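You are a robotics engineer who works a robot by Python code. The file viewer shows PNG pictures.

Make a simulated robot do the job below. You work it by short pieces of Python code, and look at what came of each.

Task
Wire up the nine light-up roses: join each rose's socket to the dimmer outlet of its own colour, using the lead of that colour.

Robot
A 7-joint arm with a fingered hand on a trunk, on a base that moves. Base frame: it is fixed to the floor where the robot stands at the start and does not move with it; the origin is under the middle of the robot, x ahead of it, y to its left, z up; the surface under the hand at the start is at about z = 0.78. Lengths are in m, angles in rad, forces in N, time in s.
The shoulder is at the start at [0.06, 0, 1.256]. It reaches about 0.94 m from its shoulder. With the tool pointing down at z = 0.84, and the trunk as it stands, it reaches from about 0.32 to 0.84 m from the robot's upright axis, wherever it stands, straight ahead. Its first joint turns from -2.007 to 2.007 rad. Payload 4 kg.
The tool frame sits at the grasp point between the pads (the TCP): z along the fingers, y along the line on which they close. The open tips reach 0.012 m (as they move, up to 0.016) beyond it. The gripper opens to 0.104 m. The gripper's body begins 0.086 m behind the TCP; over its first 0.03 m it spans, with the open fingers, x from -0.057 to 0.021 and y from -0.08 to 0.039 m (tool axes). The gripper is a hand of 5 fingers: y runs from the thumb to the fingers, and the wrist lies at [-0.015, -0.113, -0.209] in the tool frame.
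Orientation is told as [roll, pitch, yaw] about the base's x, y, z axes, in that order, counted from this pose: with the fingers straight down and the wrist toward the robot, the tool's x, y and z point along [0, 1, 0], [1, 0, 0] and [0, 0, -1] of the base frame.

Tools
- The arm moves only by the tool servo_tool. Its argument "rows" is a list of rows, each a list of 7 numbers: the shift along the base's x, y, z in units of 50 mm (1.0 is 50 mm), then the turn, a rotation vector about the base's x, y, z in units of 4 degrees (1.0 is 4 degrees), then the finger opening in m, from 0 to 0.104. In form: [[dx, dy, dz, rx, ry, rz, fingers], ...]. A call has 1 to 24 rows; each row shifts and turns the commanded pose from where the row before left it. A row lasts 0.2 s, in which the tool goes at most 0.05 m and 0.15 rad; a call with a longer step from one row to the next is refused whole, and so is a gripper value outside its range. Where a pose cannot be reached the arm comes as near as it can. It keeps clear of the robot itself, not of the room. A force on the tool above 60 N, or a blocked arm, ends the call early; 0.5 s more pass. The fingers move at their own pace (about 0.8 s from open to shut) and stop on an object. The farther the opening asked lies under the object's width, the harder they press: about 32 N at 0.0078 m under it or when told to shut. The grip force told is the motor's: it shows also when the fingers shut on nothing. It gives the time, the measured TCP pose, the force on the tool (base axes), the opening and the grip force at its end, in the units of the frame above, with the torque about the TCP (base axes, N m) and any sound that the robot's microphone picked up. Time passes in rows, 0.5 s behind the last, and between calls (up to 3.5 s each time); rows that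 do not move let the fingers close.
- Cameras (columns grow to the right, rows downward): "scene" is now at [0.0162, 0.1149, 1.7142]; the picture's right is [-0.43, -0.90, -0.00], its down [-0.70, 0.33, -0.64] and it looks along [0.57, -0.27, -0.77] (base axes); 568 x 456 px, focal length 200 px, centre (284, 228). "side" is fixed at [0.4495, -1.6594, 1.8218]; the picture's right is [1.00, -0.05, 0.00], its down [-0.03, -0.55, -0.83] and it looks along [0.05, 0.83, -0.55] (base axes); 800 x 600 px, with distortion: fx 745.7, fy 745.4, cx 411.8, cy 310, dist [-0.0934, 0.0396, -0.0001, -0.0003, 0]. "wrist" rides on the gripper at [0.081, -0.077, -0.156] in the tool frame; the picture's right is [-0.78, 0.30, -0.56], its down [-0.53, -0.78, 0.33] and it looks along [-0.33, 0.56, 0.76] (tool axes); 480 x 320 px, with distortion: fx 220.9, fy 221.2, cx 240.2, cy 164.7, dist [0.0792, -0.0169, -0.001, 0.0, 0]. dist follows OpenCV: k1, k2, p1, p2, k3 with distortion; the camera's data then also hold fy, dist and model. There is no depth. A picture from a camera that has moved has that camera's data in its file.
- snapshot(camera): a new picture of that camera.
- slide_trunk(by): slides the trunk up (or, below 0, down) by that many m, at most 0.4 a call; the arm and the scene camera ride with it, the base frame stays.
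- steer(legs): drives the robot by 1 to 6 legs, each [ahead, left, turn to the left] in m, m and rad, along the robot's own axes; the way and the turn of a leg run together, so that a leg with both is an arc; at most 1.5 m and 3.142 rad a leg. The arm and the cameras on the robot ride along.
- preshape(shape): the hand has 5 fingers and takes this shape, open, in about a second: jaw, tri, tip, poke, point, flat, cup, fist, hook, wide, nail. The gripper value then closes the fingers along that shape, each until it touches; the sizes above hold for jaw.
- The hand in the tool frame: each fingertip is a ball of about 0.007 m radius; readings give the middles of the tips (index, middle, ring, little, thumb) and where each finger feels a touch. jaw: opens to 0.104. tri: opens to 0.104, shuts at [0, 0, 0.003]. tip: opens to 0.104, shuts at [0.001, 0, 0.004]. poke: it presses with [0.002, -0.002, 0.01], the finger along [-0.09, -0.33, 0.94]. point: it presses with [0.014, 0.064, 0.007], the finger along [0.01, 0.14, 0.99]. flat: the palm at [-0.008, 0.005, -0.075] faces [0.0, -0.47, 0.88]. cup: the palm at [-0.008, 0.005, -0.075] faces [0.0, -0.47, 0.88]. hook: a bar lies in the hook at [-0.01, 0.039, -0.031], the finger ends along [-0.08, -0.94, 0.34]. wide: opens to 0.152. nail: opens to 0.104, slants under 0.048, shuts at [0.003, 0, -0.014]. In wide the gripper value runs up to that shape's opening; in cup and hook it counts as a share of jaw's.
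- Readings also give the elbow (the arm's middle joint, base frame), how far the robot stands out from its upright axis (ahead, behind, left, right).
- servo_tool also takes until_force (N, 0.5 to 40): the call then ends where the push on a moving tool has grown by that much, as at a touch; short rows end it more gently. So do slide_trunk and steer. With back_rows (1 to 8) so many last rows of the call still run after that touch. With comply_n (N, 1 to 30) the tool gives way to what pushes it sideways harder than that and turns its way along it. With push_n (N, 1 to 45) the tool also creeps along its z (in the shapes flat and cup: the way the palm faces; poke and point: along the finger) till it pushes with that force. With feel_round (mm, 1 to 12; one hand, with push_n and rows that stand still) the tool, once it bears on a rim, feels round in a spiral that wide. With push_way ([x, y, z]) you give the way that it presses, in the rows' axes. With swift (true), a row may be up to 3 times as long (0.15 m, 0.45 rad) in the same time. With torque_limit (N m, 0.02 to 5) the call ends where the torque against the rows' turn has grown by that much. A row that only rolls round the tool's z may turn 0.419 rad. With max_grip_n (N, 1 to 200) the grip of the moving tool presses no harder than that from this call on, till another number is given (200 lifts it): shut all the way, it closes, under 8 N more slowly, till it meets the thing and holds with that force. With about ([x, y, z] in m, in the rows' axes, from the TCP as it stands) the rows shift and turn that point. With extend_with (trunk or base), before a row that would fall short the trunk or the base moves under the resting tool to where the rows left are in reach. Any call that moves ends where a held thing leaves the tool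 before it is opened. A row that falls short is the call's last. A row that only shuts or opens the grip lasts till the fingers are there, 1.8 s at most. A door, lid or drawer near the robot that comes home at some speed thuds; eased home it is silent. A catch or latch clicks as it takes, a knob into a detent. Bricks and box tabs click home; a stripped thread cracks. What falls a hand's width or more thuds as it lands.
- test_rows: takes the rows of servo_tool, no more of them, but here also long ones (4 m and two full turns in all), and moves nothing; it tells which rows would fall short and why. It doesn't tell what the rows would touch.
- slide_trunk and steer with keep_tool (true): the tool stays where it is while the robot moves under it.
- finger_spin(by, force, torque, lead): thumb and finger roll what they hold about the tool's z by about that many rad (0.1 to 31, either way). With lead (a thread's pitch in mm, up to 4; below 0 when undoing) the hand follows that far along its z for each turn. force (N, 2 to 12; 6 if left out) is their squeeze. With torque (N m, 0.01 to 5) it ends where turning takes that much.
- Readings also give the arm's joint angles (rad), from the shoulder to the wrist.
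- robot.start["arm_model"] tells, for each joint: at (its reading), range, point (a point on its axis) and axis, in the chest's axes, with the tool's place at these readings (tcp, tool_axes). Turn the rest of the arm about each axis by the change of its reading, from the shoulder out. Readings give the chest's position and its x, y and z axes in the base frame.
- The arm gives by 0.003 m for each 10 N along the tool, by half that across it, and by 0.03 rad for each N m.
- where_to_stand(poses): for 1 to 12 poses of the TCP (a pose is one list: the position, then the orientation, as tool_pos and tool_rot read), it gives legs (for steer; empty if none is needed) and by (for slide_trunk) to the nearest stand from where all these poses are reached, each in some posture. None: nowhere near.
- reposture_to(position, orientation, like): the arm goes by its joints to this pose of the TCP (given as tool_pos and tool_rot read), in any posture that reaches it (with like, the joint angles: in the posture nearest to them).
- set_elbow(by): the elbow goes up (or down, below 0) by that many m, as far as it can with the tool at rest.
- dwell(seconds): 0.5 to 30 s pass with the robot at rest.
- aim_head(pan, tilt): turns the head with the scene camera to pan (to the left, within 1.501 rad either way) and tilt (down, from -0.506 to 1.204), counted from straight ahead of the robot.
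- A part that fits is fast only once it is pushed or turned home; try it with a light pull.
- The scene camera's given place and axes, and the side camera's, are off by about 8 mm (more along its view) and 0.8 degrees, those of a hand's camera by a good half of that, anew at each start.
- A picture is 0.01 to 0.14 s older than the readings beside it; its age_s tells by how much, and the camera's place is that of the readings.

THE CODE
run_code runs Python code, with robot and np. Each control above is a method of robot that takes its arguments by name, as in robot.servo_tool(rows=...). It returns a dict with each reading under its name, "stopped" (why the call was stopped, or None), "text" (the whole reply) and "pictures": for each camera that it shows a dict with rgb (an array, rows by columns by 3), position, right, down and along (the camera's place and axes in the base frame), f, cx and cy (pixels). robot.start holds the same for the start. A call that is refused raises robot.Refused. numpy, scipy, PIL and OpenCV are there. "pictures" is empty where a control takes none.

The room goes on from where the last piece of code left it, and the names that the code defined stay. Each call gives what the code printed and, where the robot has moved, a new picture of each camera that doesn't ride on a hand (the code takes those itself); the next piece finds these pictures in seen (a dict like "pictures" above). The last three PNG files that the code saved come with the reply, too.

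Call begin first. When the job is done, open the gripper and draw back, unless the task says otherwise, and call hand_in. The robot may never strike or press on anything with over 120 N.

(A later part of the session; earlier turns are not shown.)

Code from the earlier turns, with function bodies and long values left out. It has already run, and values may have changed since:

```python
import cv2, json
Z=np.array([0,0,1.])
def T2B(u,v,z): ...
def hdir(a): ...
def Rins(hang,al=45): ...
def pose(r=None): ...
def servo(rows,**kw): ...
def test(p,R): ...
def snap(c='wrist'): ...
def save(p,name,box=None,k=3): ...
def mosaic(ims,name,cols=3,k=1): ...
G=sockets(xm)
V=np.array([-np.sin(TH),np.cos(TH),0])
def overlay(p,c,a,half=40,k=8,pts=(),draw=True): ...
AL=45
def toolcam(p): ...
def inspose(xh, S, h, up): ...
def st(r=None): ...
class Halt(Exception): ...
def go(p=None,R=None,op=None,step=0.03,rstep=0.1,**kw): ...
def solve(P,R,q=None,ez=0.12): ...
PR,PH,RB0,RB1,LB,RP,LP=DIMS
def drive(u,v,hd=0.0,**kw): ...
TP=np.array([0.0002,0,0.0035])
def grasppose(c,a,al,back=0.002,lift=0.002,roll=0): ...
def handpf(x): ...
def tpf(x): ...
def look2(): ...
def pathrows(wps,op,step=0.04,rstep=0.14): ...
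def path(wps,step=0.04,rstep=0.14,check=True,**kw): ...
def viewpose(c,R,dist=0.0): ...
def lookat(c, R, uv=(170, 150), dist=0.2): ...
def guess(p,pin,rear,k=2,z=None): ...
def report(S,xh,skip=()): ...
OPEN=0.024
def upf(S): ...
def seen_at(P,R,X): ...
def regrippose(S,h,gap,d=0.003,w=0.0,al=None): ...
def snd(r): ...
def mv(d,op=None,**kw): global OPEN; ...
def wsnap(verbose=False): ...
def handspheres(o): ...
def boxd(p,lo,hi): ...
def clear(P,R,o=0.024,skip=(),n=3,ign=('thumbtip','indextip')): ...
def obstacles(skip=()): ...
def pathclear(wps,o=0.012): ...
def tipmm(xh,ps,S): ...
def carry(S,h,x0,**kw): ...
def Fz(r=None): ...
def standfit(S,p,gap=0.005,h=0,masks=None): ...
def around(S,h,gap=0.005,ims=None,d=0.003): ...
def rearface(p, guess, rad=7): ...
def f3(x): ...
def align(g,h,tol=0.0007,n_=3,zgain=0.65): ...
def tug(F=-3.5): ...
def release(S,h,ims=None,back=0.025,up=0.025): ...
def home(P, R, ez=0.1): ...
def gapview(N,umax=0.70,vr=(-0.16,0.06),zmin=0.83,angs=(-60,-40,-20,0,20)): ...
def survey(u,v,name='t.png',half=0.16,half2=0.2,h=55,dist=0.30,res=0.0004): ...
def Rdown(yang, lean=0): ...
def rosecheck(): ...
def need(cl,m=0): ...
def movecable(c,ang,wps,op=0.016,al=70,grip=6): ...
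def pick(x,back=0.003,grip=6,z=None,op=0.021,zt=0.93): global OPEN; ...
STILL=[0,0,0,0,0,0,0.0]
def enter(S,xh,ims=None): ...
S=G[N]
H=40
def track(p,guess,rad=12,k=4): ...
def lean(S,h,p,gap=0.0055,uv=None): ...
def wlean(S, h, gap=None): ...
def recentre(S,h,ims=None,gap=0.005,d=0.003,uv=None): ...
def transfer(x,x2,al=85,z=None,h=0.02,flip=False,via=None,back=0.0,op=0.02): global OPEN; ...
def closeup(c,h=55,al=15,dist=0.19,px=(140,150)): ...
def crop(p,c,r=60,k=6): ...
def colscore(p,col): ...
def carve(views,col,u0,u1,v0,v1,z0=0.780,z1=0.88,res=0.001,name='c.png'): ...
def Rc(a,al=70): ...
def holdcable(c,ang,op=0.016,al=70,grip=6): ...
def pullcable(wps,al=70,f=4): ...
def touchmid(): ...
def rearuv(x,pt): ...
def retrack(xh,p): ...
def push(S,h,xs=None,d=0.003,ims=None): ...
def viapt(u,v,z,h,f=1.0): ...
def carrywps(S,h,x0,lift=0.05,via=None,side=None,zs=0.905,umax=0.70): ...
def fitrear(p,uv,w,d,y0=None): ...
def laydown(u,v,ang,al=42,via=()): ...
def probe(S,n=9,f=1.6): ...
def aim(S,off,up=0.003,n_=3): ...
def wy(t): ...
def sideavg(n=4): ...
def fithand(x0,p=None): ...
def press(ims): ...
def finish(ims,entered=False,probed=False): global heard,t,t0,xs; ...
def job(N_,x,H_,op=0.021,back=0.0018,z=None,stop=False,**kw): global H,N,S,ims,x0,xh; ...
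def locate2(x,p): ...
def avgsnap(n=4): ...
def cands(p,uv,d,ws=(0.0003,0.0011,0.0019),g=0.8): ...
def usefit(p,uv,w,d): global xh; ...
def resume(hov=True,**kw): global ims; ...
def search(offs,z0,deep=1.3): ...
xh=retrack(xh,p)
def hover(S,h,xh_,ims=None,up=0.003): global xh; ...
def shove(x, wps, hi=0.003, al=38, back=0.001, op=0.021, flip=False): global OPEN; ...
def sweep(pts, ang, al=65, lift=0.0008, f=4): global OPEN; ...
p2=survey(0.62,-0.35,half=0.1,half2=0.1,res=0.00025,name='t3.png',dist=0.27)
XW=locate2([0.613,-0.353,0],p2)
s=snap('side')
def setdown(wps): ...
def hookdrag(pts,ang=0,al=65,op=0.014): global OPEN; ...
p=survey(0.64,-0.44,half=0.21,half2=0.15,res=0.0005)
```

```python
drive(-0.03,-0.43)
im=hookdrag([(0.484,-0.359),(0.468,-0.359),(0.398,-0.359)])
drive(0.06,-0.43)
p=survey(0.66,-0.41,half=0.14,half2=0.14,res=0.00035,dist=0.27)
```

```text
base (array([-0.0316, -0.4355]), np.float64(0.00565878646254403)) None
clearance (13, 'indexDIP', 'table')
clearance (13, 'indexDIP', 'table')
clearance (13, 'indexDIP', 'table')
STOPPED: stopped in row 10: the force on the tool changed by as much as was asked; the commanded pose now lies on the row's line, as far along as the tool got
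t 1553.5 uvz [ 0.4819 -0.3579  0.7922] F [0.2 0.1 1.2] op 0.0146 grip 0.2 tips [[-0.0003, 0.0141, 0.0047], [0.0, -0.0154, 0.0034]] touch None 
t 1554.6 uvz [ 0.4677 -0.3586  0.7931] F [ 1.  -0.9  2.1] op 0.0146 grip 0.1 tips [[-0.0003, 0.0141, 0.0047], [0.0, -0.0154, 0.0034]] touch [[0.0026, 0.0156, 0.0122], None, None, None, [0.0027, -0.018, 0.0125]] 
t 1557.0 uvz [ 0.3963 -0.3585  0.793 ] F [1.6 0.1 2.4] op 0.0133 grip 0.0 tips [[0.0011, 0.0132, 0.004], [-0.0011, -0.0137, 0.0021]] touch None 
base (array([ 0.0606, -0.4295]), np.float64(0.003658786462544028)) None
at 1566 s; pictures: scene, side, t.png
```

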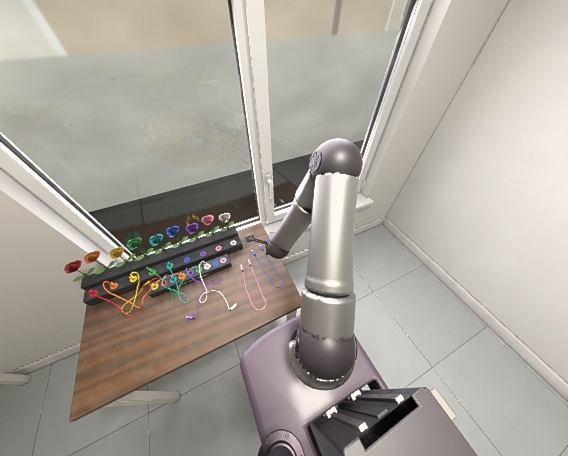

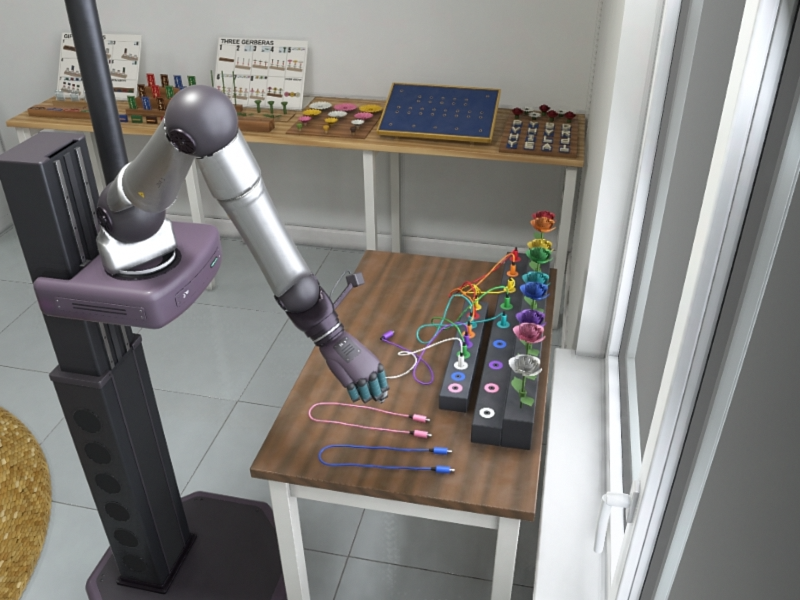

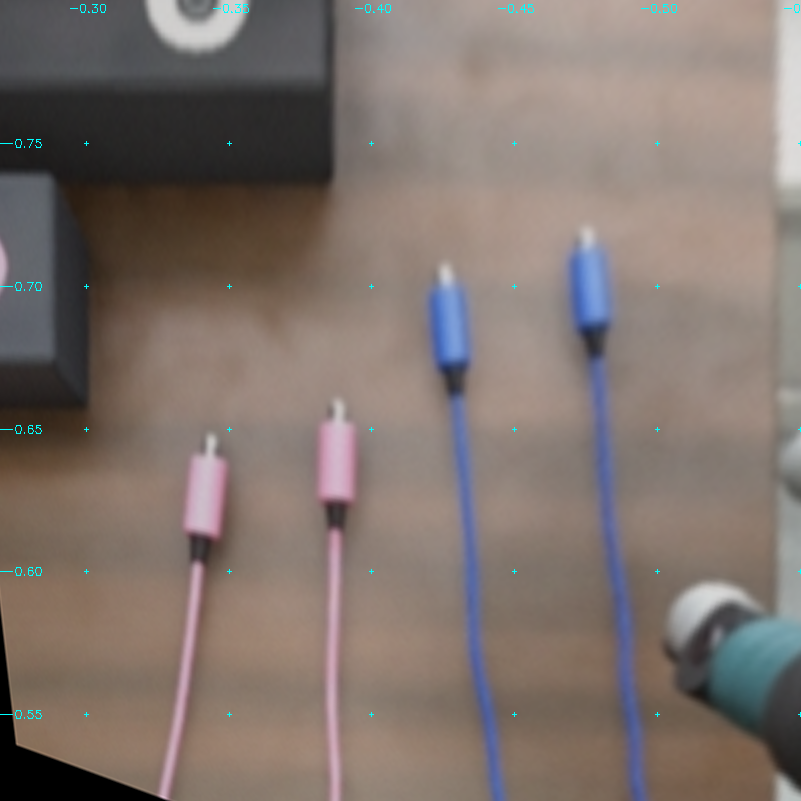

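```python
x=locate2([0.686,-0.4275,5],p)
job(('d','blue'),x,70,op=0.020,via=[(T2B(0.63,-0.39,0.915),None,0.035),(T2B(0.62,-0.30,0.92),Rins(70,AL),0.035)])
```

```text
located [ 0.6852 -0.4271  5.8988] [ 0.6842 -0.4275  4.3694] -> [ 0.6848 -0.4273  5.3635]
clearance (7, 'indextip', 'dimmer')
clearance (8, 'indexDIP', 'table')
clearance (28, 'indexDIP', 'table')
STOPPED: stopped in row 11: the force on the tool changed by as much as was asked; the commanded pose now lies on the row's line, as far along as the tool got
t 1574.6 uvz [ 0.681  -0.4257  0.7893] F [ 0.7 -0.3  0.7] op 0.0206 grip 0.0 tips [[0.0003, 0.0159, 0.0038], [-0.0003, -0.0179, 0.0034]] touch [None, None, None, None, [0.0033, -0.0209, 0.0117]] 
t 1575.7 uvz [ 0.6811 -0.4259  0.7896] F [-0.2 -0.2  1. ] op 0.0084 grip 2.6 tips [[0.0007, 0.0118, 0.0046], [0.0002, -0.0111, 0.0033]] touch [[0.0017, 0.0095, 0.0062], None, None, None, [0.0006, -0.0047, 0.004]] 
at the pick w,y,d [ 0.0002 -0.0017  0.0008]
clearance (14, 'indexDIP', 'table')
t 1582.9 uvz [ 0.6729 -0.2654  0.8657] F [-1.   0.5 -0.5] op 0.0091 grip 3.1 tips [[0.0007, 0.0118, 0.0046], [0.001, -0.0113, 0.0031]] touch [[0.0007, 0.0076, 0.0042], None, None, None, [0.0016, -0.0044, 0.0043]] 
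in hand [ 0.0022  0.0021  0.0008 35.0054  0.008 ] 9.2 touch mid 0.0015999999999999999
   tracked: y 0.5 mm (touch mid 0.3), angle 33.5, match 0.99
   hover 2 rings; tip w,y,z [-0.3 -1.1  3. ] readings [-0.1 -0.7  3.8]
   tracked: y 0.5 mm (touch mid -0.1), angle 33.5, match 0.99
   hover 2 rings; tip w,y,z [-1.4 -0.3  3. ] readings [-1.1 -0.3  4. ]
t 1585.4 uvz [ 0.6854 -0.2358  0.8506] F [-0.1 -0.1 -0.7] op 0.0078 grip 2.9 tips [[0.0007, 0.0118, 0.0046], [-0.0002, -0.012, 0.003]] touch [[0.0006, 0.0061, 0.0033], None, None, None, [0.0012, -0.0063, 0.0045]] 
   probe: stopped True tip [-1.1 -2.2 -1.5] readings [ 0.  -1.9 -1.8] F -0.2
   tracked: y 1.6 mm (touch mid 1.4), angle 34.3, match 0.99
   tracked: y 2.3 mm (touch mid 1.0), angle 31.4, match 0.95
   1.7 N: tip [-2.  -0.2 -4.6] rear off axis, off pinch, pinch y, gap [-3.9  0.9 -0.7  7.4]
   tracked: y 3.1 mm (touch mid 0.5), angle 37.7, match 0.97
   3.5 N: tip [-1.7  0.7 -8.7] rear off axis, off pinch, pinch y, gap [-3.2  1.4  0.2  6.9]
Traceback (most recent call last):
  File "code158", line 2, in <module>
    job(('d','blue'),x,70,op=0.020,via=[(T2B(0.63,-0.39,0.915),None,0.035),(T2B(0.62,-0.30,0.92),Rins(70,AL),0.035)])
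    ~~~^^^^^^^^^^^^^^^^^^^^^^^^^^^^^^^^^^^^^^^^^^^^^^^^^^^^^^^^^^^^^^^^^^^^^^^^^^^^^^^^^^^^^^^^^^^^^^^^^^^^^^^^^^^^^^
  File "code136", line 40, in job
    if not stop: finish(ims)
                 ~~~~~~^^^^^
  File "code136", line 24, in finish
    if not (t[2]<-4.5 and abs(wl[0])<3.2): raise Halt('entry unsure')
                                           ^^^^^^^^^^^^^^^^^^^^^^^^^^
Halt: entry unsure
at 1591 s; pictures: scene, side, m.png
```

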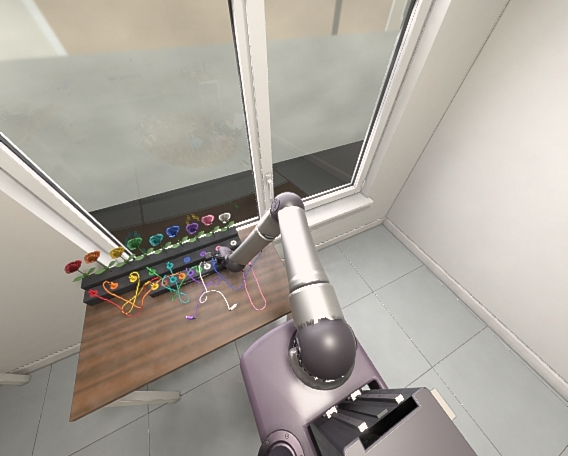

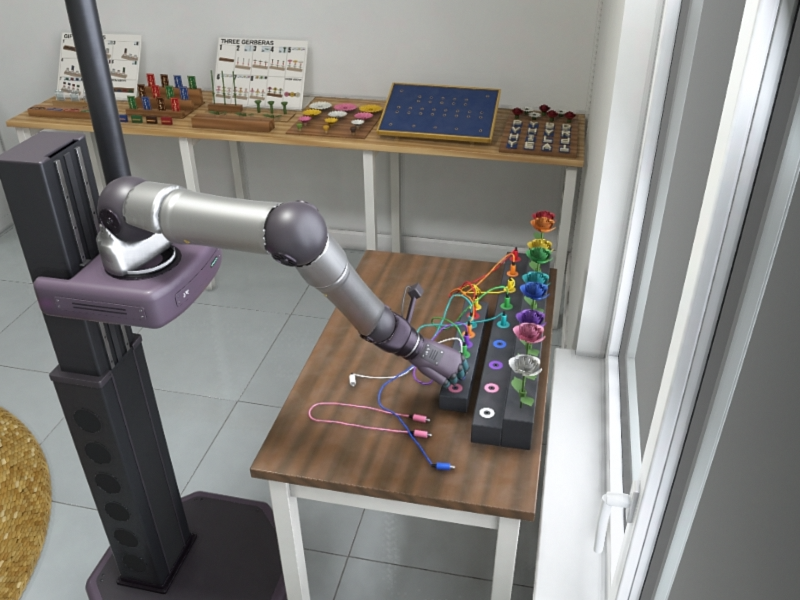

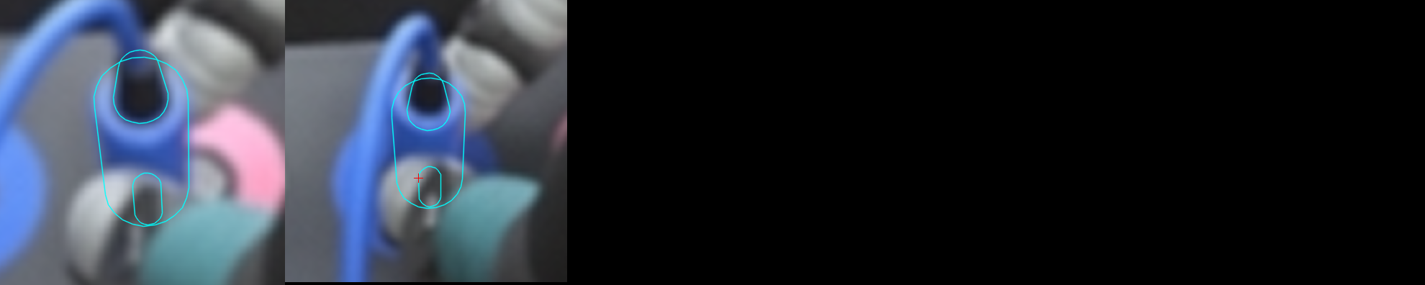

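```python
mv(hdir(H)*0.0015)
servo([STILL]*6,push_n=6.5,push_way=[0,0,-1],max_grip_n=8); st(); print(np.round(np.array(wlean(S,H)[:4])*1e3,1))
resume(hov=False,entered=True)
```

```text
t 1593.0 uvz [ 0.6877 -0.2361  0.8379] F [-1.2 -1.   5.7] op 0.0084 grip 7.9 tips [[0.0013, 0.0101, 0.0043], [0.0007, -0.0105, 0.0025]] touch [[0.0025, 0.0066, 0.0045], None, None, None, [0.0017, -0.0052, 0.004]] 
[-1.1  2.3  0.3  7.5]
   lean w,y deg [0.4 1.2] match 0.99
   pinch off by w,y,z [3.4 0.3 7. ]
   pinch off by w,y,z [1.2 0.1 1.7]
   pinch off by w,y,z [0.4 0.  0.8]
   rear face off axis 0.8, off pinch 0.5, pinch y 0.2, gap 5.4 mm; match 0.99
t 1599.2 uvz [ 0.6865 -0.2318  0.8423] F [ 0.3 -0.   0.1] op 0.0076 grip 20.0 tips [[0.0018, 0.0109, 0.0039], [-0.0006, -0.0106, 0.0022]] touch [[0.0009, 0.0053, 0.004], None, None, None, [0.0001, -0.0061, 0.003]] 
push (mm over seated/N/lean mm(Fw,Fy)): 1.9/2.6/0.6(0.1,0.4), 2.8/5.5/1.4(-0.8,0.1), 2.0/7.5/0.5(-0.4,0.8), -0.1/8.9/0.4(-0.4,0.5), -0.2/9.8/-0.0(-0.4,0.9), -2.8/8.2/-0.2(-0.4,-0.5) SNAP, -4.4/9.0/-0.2(-0.1,-1.4), -4.8/11.2/-0.2(-0.2,-0.6), -4.9/13.0/0.0(-0.5,-2.2), -3.6/14.8/-0.2(-1.1,-2.4) ['heard: snap']
t 1608.4 uvz [ 0.6887 -0.2329  0.8363] F [-2.6 -0.2 14.8] op 0.007 grip 19.6 tips [[0.0013, 0.0093, 0.0041], [0.0005, -0.0125, 0.0032]] touch [[0.0012, 0.0051, 0.0041], None, None, None, [0.0006, -0.0069, 0.0027]] 
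pose error [0.005 0.   ]
DONE 13 ('d', 'blue')
at 1613 s; pictures: scene, side, m.png
```

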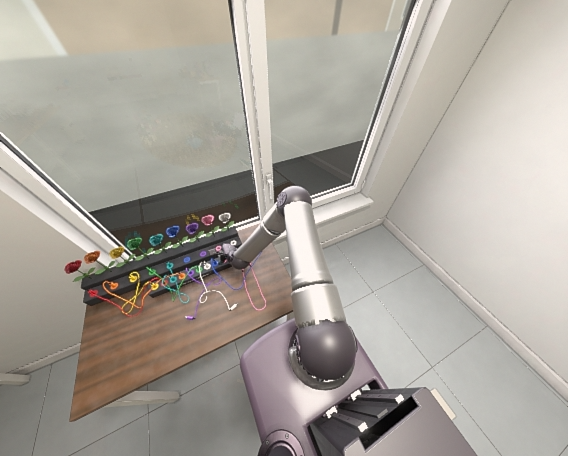

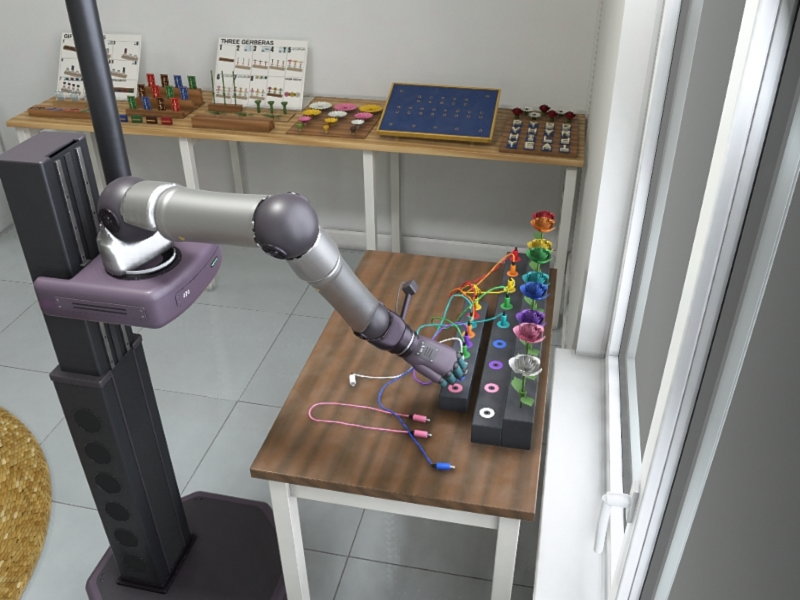

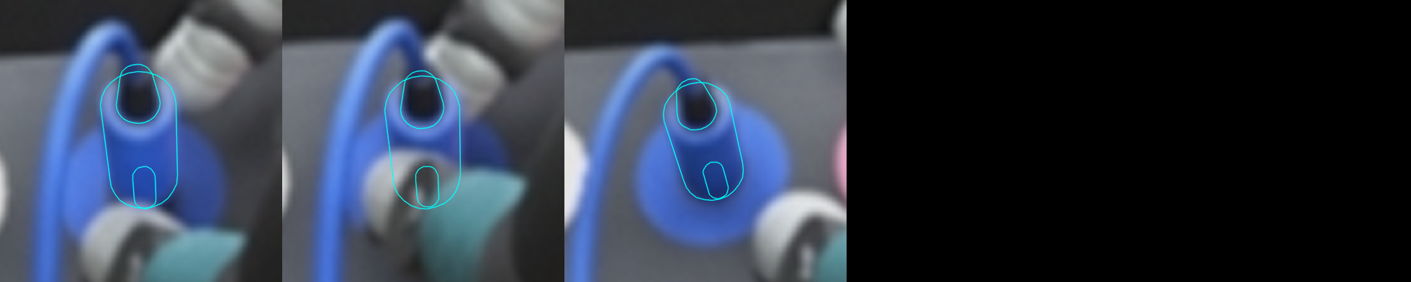

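```python
go(pose()[0]-V*0.02+Z*0.07)
drive(0.075,-0.39)
p0_=survey(0.62,-0.26,half=0.18,half2=0.2,res=0.0005,name='t0.png')
p=survey(0.69,-0.46,half=0.08,half2=0.08,res=0.00025,dist=0.27)
x_=[0.002,0.001,0.003,38,0]
for h in (45,52,60,68):
    print(h, clear(*inspose(x_,G[('r','blue')],h,-0.010),0.02,n=4),clear(*inspose(x_,G[('r','blue')]-hdir(h)*0.036,h,0.018),0.01,n=1),solve(*inspose(x_,G[('r','blue')],h,-0.010)))
```

```text
base (array([ 0.075 , -0.3862]), np.float64(0.003658786462544028)) None
pose error [0.0041 0.0068]
45 [(7, 'indextip', 'rosefront'), (8, 'thumbtip', 'rosefront'), (11, 'littletip', 'd-green'), (15, 'little', 'rosefront')] [(16, 'little', 'd-white')] (array([-0.503 ,  1.4198,  0.0289,  1.2162,  1.0593, -0.5591,  0.3201]), np.float64(1.3333138048611487e-05))
52 [(7, 'indextip', 'rosefront'), (8, 'thumbtip', 'rosefront'), (13, 'indexDIP', 'roseback'), (14, 'little', 'rosefront')] [(22, 'little', 'd-white')] (array([-0.5337,  1.4114, -0.0828,  1.2481,  0.8187, -0.454 ,  0.5445]), np.float64(1.1830422710794773e-05))
60 [(7, 'indextip', 'rosefront'), (8, 'thumbtip', 'rosefront'), (10, 'indexDIP', 'roseback'), (11, 'indexPIP', 'roseback')] [(27, 'littletip', 'd-white')] (array([-0.3969,  1.4048,  0.0491,  1.2646,  0.5109, -0.4639,  0.5686]), np.float64(8.830514642726765e-06))
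68 [(7, 'indexDIP', 'roseback'), (7, 'indextip', 'rosefront'), (8, 'indexPIP', 'roseback'), (8, 'thumbtip', 'rosefront')] [(21, 'indexMCP', 'roses')] (array([-0.3409,  1.4066,  0.0569,  1.2599,  0.1822, -0.4239,  0.737 ]), np.float64(3.653189190879289e-06))
at 1620 s; pictures: scene, side, t0.png, t.png
```

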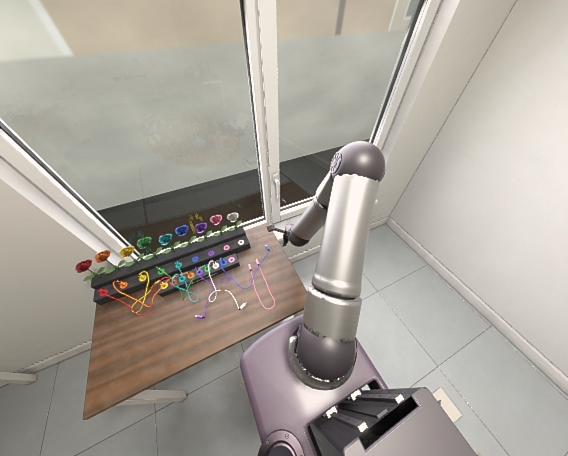

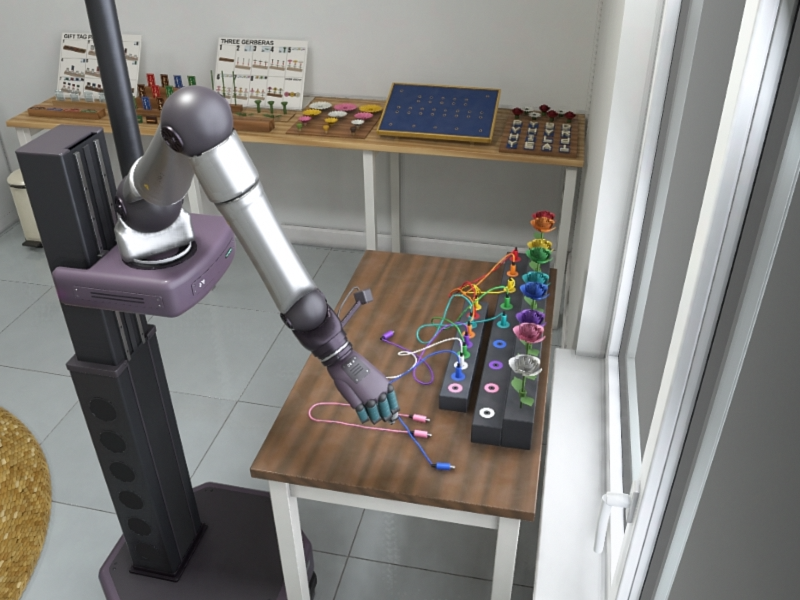

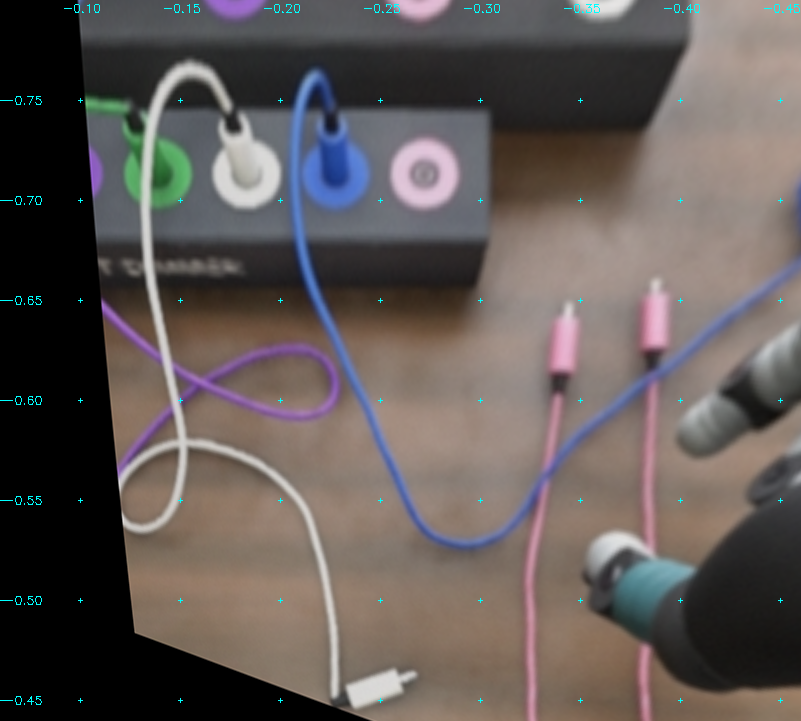

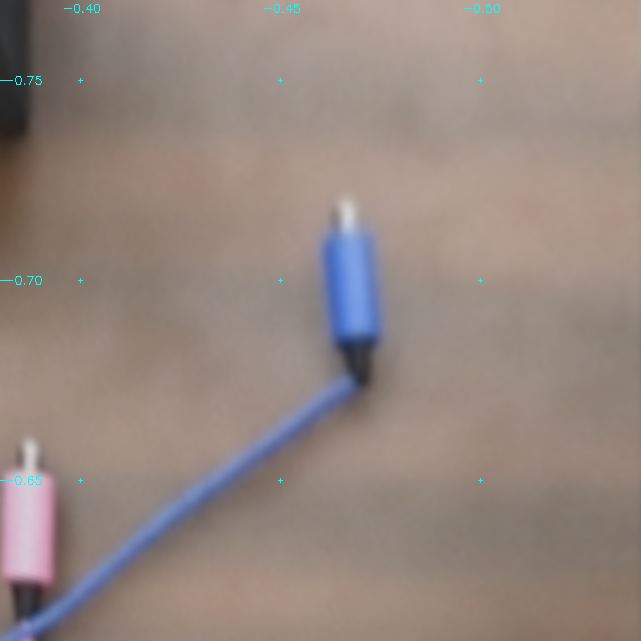

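```python
x=locate2([0.698,-0.468,5],p)
job(('r','blue'),x,58,via=[(T2B(0.62,-0.41,0.915),None,0.035),(T2B(0.58,-0.27,0.935),Rins(58,AL),0.035),(T2B(0.65,-0.15,0.945),Rins(58,AL),0.035)],zs=0.935,umax=0.745)
```

```text
located [ 0.6972 -0.4678  6.1958] [ 0.6968 -0.4683  4.4991] -> [ 0.6971 -0.468   5.6019]
clearance (7, 'indextip', 'rosefront')
clearance (8, 'indexDIP', 'table')
clearance (28, 'indexDIP', 'table')
STOPPED: stopped in row 10: the force on the tool changed by as much as was asked; the commanded pose now lies on the row's line, as far along as the tool got
t 1629.2 uvz [ 0.6922 -0.4677  0.7895] F [ 0.7 -0.2  0.8] op 0.0196 grip 0.1 tips [[-0.0002, 0.017, 0.0038], [-0.0017, -0.0185, 0.0026]] touch [None, None, None, None, [0.0032, -0.0221, 0.0125]] 
t 1630.5 uvz [ 0.6921 -0.468   0.7893] F [0.1 0.1 1.1] op 0.0069 grip 2.6 tips [[0.001, 0.0103, 0.0043], [0.0, -0.0131, 0.003]] touch [[0.0009, 0.0067, 0.0061], None, None, None, [0.0006, -0.0069, 0.004]] 
at the pick w,y,d [-0.0001 -0.0005  0.0022]
clearance (14, 'indexDIP', 'table')
t 1640.1 uvz [ 0.7405 -0.1424  0.8773] F [-0.3  0.7 -0.4] op 0.0063 grip 3.6 tips [[0.001, 0.0098, 0.004], [0.0, -0.0131, 0.003]] touch [[0.0018, 0.0053, 0.0049], None, None, None, [0.0016, -0.0079, 0.0041]] 
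in hand [ 0.0016 -0.0015  0.0022 37.5289  0.0646] 9.4 touch mid -0.0013000000000000004
   tracked: y -1.6 mm (touch mid -2.2), angle 38.6, match 0.99
   hover 1 rings; tip w,y,z [ 0.8 -1.1  3.1] readings [ 1.3 -1.   2.7]
   tracked: y -1.5 mm (touch mid -2.5), angle 37.5, match 0.99
   hover 1 rings; tip w,y,z [-0.8 -0.8  2.7] readings [-1.2 -0.3  2.9]
t 1642.0 uvz [ 0.7625 -0.1123  0.8605] F [0.2 0.1 0.3] op 0.0063 grip 2.8 tips [[0.001, 0.0098, 0.004], [0.0, -0.0131, 0.003]] touch [[0.0031, 0.0033, 0.0049], None, None, None, [0.002, -0.0083, 0.0044]] 
   probe: stopped True tip [-0.7 -0.4 -1. ] readings [-0.4 -0.3 -0.8] F 1.0
   tracked: y -1.6 mm (touch mid -1.9), angle 38.6, match 0.99
Traceback (most recent call last):
  File "code161", line 2, in <module>
    job(('r','blue'),x,58,via=[(T2B(0.62,-0.41,0.915),None,0.035),(T2B(0.58,-0.27,0.935),Rins(58,AL),0.035),(T2B(0.65,-0.15,0.945),Rins(58,AL),0.035)],zs=0.935,umax=0.745)
    ~~~^^^^^^^^^^^^^^^^^^^^^^^^^^^^^^^^^^^^^^^^^^^^^^^^^^^^^^^^^^^^^^^^^^^^^^^^^^^^^^^^^^^^^^^^^^^^^^^^^^^^^^^^^^^^^^^^^^^^^^^^^^^^^^^^^^^^^^^^^^^^^^^^^^^^^^^^^^^^^^^^^^^^
  File "code136", line 40, in job
    if not stop: finish(ims)
                 ~~~~~~^^^^^
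  File "code136", line 22, in finish
    ims.append(overlay(toolcam(p),*handpf(xh),28,7,pts=[vp[1].T@(S-vp[0])])); ims.append(crop(sideavg(),S+Z*0.004-U*0.003,14,14)); raise Halt('on the rim?')
                                                                                                                                   ^^^^^^^^^^^^^^^^^^^^^^^^^
Halt: on the rim?
at 1644 s; pictures: scene, side, m.png
```

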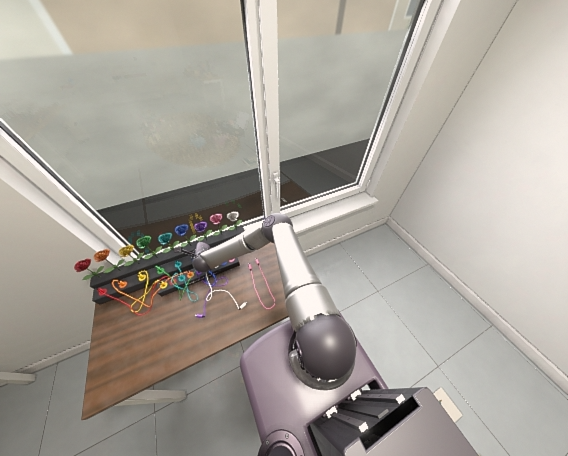

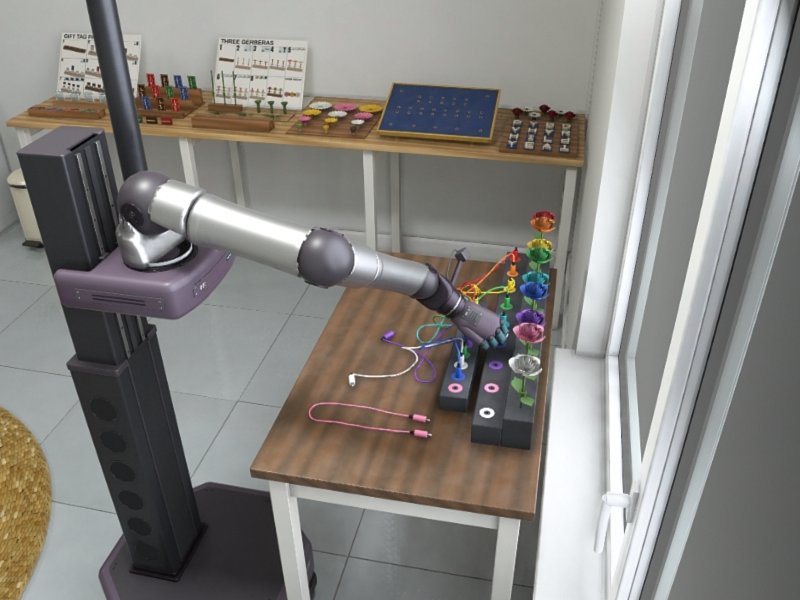

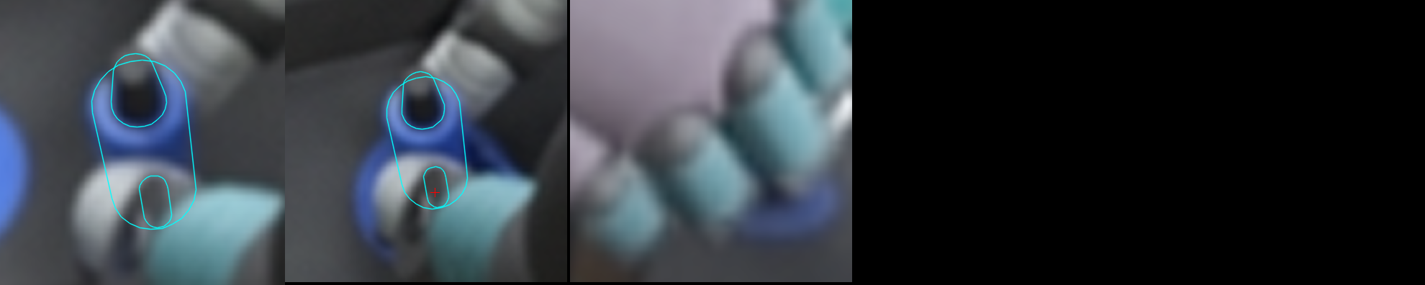

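```python
p0=avgsnap(2)
mv(Z*0.014); st()
p=avgsnap(3)
def gam(p,g=0.65):
    q=dict(p); q['rgb']=(255*(p['rgb']/255.)**g).astype(np.uint8); return q
mosaic([overlay(gam(p0),*handpf(xh),45,7,draw=False),overlay(gam(p),*handpf(xh),45,7,draw=False)],'m.png',2); save(gam(p),'w.png')
```

```text
t 1644.6 uvz [ 0.7621 -0.1111  0.8705] F [-0.3  0.8 -0.2] op 0.0064 grip 2.9 tips [[0.001, 0.0098, 0.004], [0.0, -0.0131, 0.003]] touch [[0.0019, 0.0055, 0.0049], None, None, None, [0.0019, -0.0084, 0.0039]]
at 1645 s; pictures: scene, side, m.png, w.png
```

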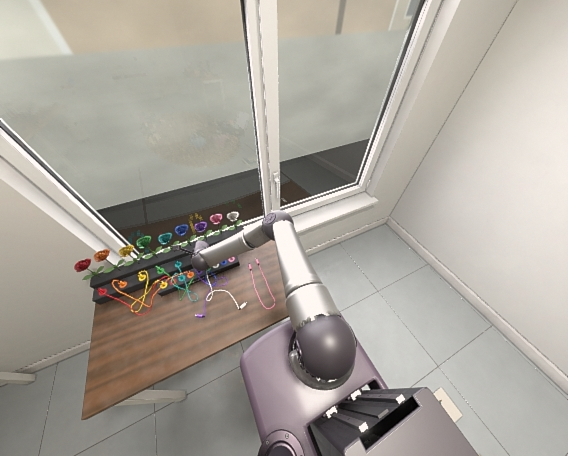

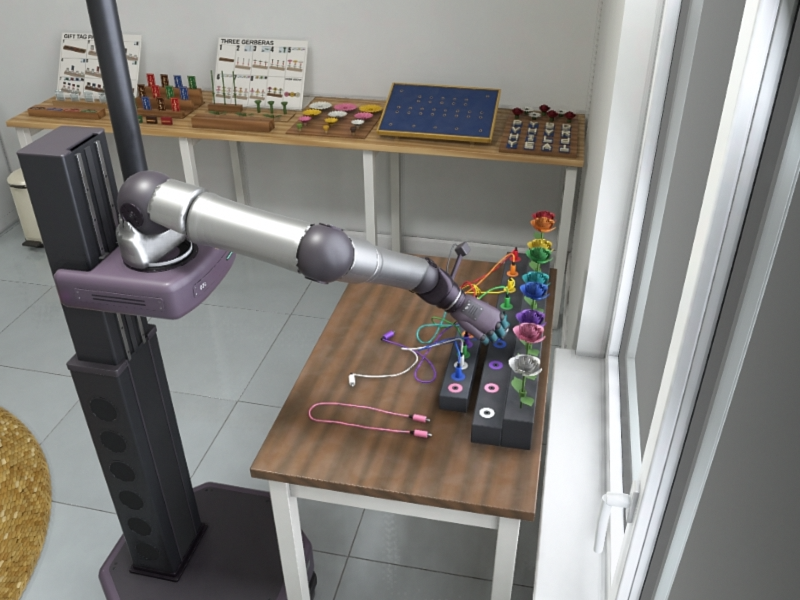

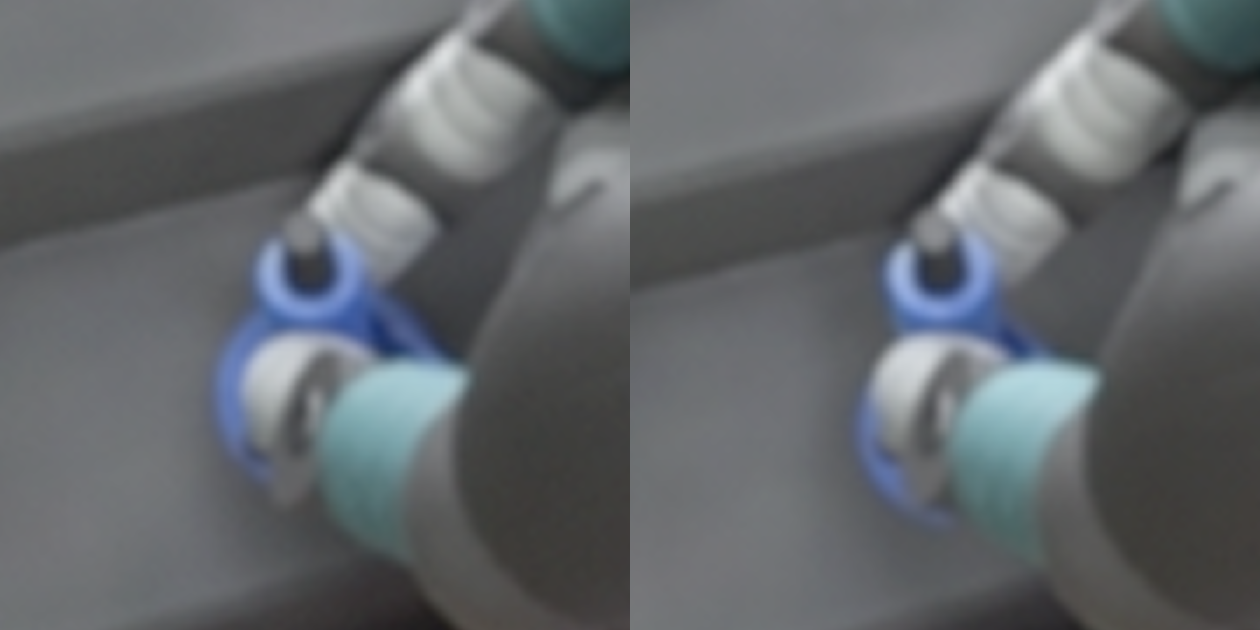

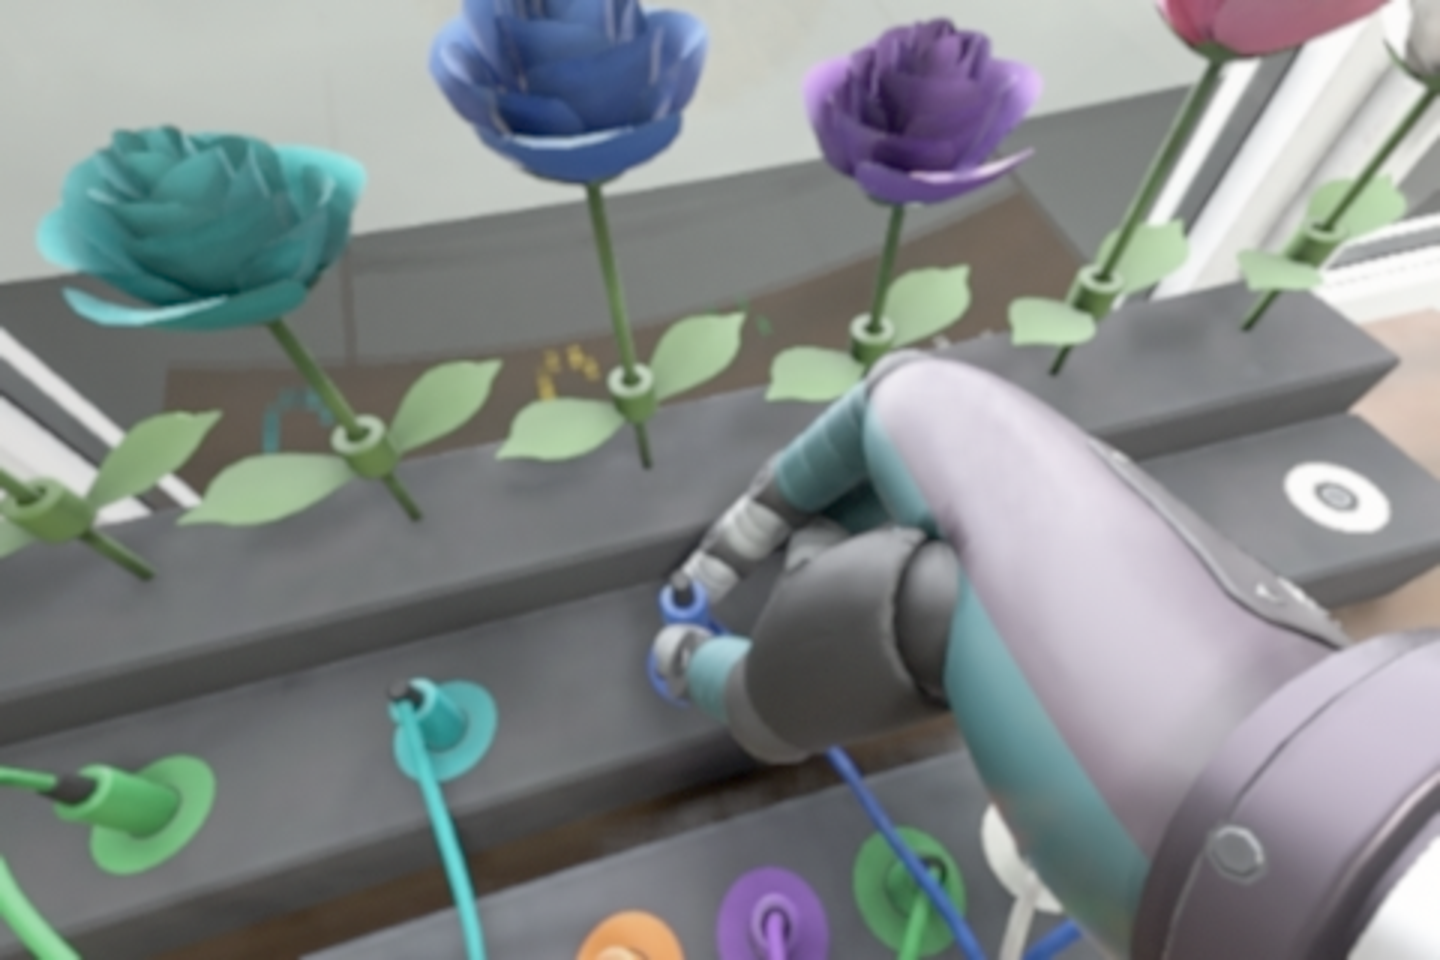

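```python
mv(-Z*0.006)
ok,p,vp=search([(-2.2,-0.8),(0.9,-0.4),(-0.8,1.5),(-0.6,-2.4)],z0=-0.9,deep=1.2)
print(ok)
ims=[]
if ok: t,wl=press(ims)
else: ims.append(overlay(toolcam(p),*handpf(xh),28,7,pts=[vp[1].T@(S-vp[0])]))
mosaic(ims,'m.png',2)
```

```text
probe: stopped True tip [-1.7 -1.  -1. ] readings [-1.9 -0.9 -0.8] F -0.1
   tracked: y -1.9 mm (touch mid -2.0), angle 36.8, match 0.98
  aimed (-2.2, -0.8) -> w,y,z [-1.7 -0.9 -1. ] z -0.9
   probe: stopped True tip [ 1.   0.2 -0.8] readings [ 1.7 -0.2 -1.5] F 1.1
   tracked: y -1.1 mm (touch mid -1.8), angle 42.9, match 0.97
  aimed (0.9, -0.4) -> w,y,z [ 0.7  0.7 -0.8] z -1.1
   probe: stopped True tip [ 0.5 -1.8 -0.7] readings [ 0.3 -1.9 -0.6] F 0.5
   tracked: y -0.7 mm (touch mid -2.2), angle 40.1, match 0.97
  aimed (-0.8, 1.5) -> w,y,z [-1.3  1.4 -0.7] z -0.6
   probe: stopped True tip [-2.5  0.9  0.3] readings [-1.8  1.3 -0.1] F 1.2
   tracked: y -0.5 mm (touch mid -1.1), angle 41.6, match 0.98
  aimed (-0.6, -2.4) -> w,y,z [-0.6 -2.6  0.3] z 0.1
False
at 1662 s; pictures: scene, side, m.png
```

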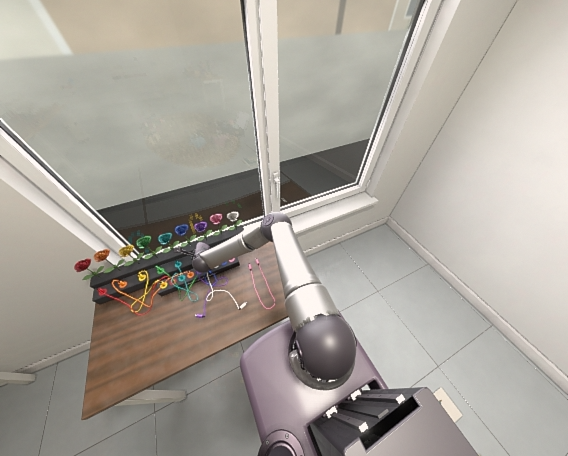

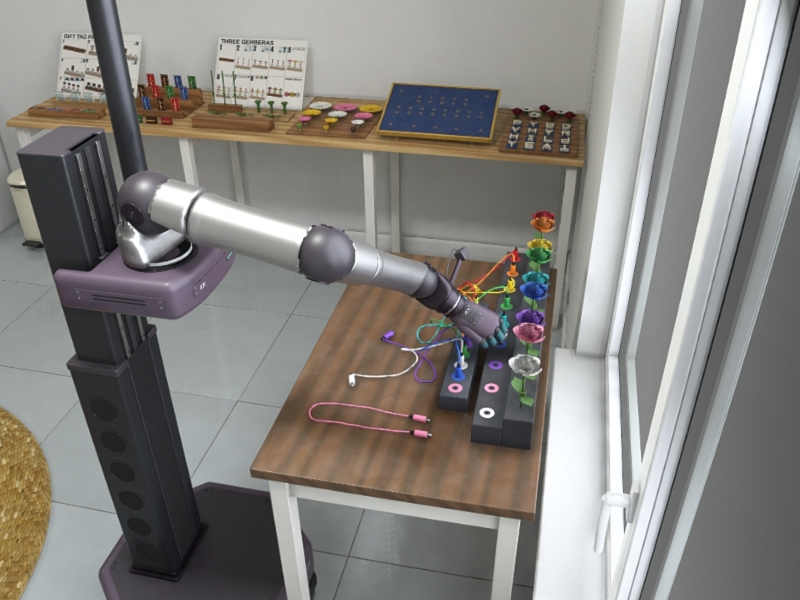

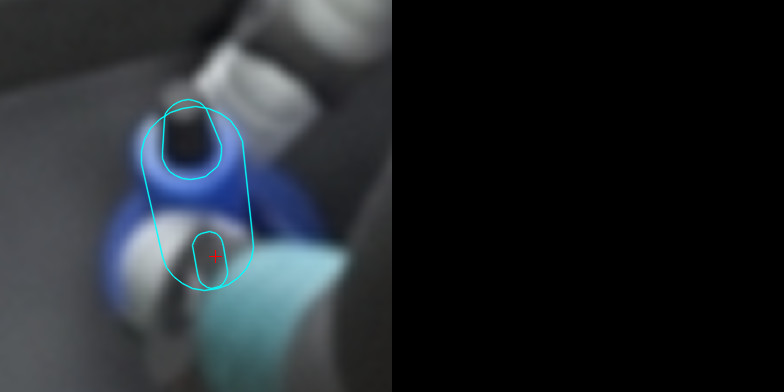

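```python
mv(Z*0.006); p,vp,n=wsnap(); xh=retrack(xh,p); print(xh)
xh[1]=(xh[1]+touchmid())/2
ok,p,vp=search([(-1.0,-0.2)],z0=0.0,deep=0.6); print(ok)
ims=[]; t,wl=press(ims); mosaic(ims,'m.png',2)
```

```text
tracked: y -1.0 mm (touch mid -1.3), angle 40.8, match 0.98
[ 0.0016 -0.001   0.0022 40.7839  0.0646]
   probe: stopped False tip [ 0.4 -0.5 -0.3] readings [ 0.8 -0.7 -0.8] F 1.1
   tracked: y -1.2 mm (touch mid -1.2), angle 45.0, match 0.95
  aimed (-1.0, -0.2) -> w,y,z [-0.2  0.6 -0.3] z -0.6
True
   tracked: y -1.3 mm (touch mid -0.6), angle 49.4, match 0.93
   2.6 N: tip [-0.6  0.  -1.8] rear off axis, off pinch, pinch y, gap [3.1 3.9 1.1 6.4]
   tracked: y -1.0 mm (touch mid -2.1), angle 53.7, match 0.90
   4.5 N: tip [-0.5  0.3 -4. ] rear off axis, off pinch, pinch y, gap [3.8 4.6 1.4 5.5]
at 1670 s; pictures: scene, side, m.png
```

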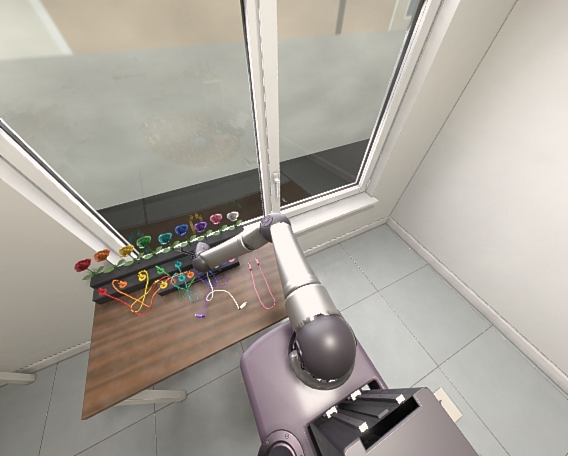

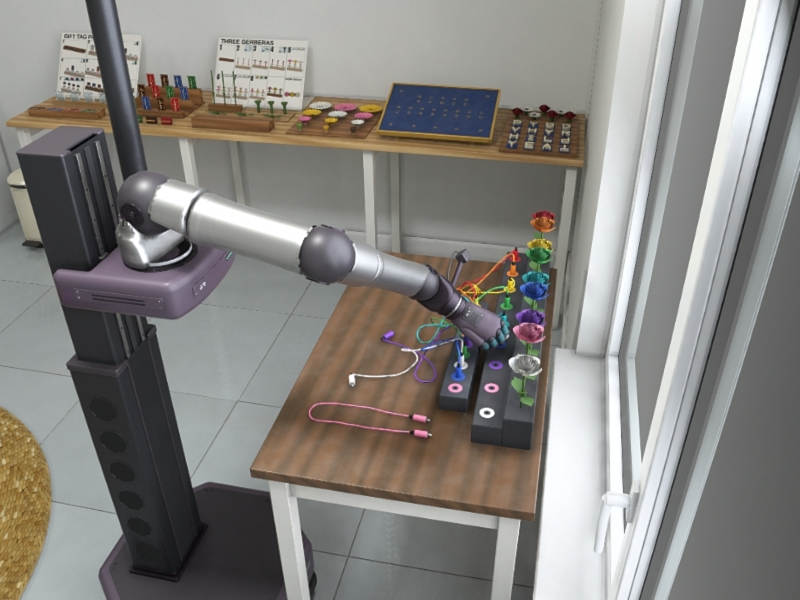

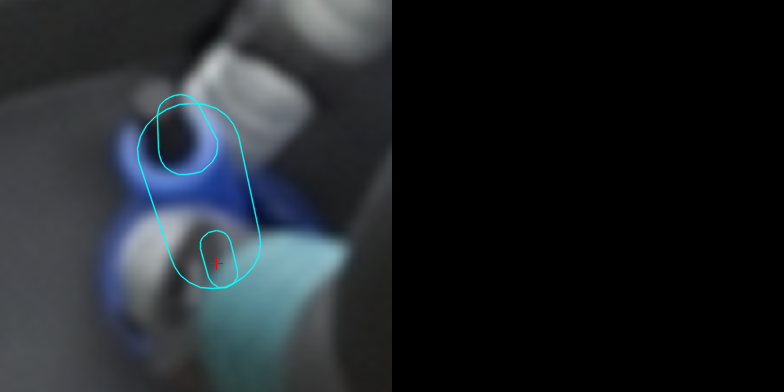

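```python
ims=[]
for i in range(2):
    mv(-hdir(H)*0.0015); st(); wl=np.round(np.array(wlean(S,H)[:4])*1e3,1); print(wl)
    if wl[0]<2.0: break
servo([STILL]*6,push_n=7.5,push_way=[0,0,-1],max_grip_n=9); st(); print(np.round(np.array(wlean(S,H)[:4])*1e3,1))
p,vp,n=wsnap(); print(wy(tipmm(xh,vp,S))); retrack(xh,p)
mosaic([overlay(gam(toolcam(p)),*handpf(xh),28,9,pts=[vp[1].T@(S-vp[0])]),overlay(gam(p),S+Z*(PH+0.005),-Z,28,9)],'m.png',2)
```

```text
t 1670.2 uvz [ 0.7632 -0.1124  0.8527] F [ 0.4 -0.3  4.8] op 0.0054 grip 7.8 tips [[0.0021, 0.009, 0.0041], [0.0012, -0.0138, 0.0036]] touch [[0.003, 0.0039, 0.005], None, None, None, [0.0018, -0.0065, 0.0034]] 
[1.5 4.  1.8 6. ]
t 1671.5 uvz [ 0.763  -0.111   0.8529] F [-0.  -0.5  6.4] op 0.0047 grip 8.5 tips [[0.0008, 0.0089, 0.0035], [0.0016, -0.0119, 0.0031]] touch [[0.0025, 0.0049, 0.0053], None, None, None, [0.0017, -0.0079, 0.0036]] 
[2.5 3.6 1.5 7.6]
[-0.8  0.5 -4.3]
   tracked: y 0.2 mm (touch mid -1.5), angle 53.6, match 0.92
at 1672 s; pictures: scene, side, m.png
```

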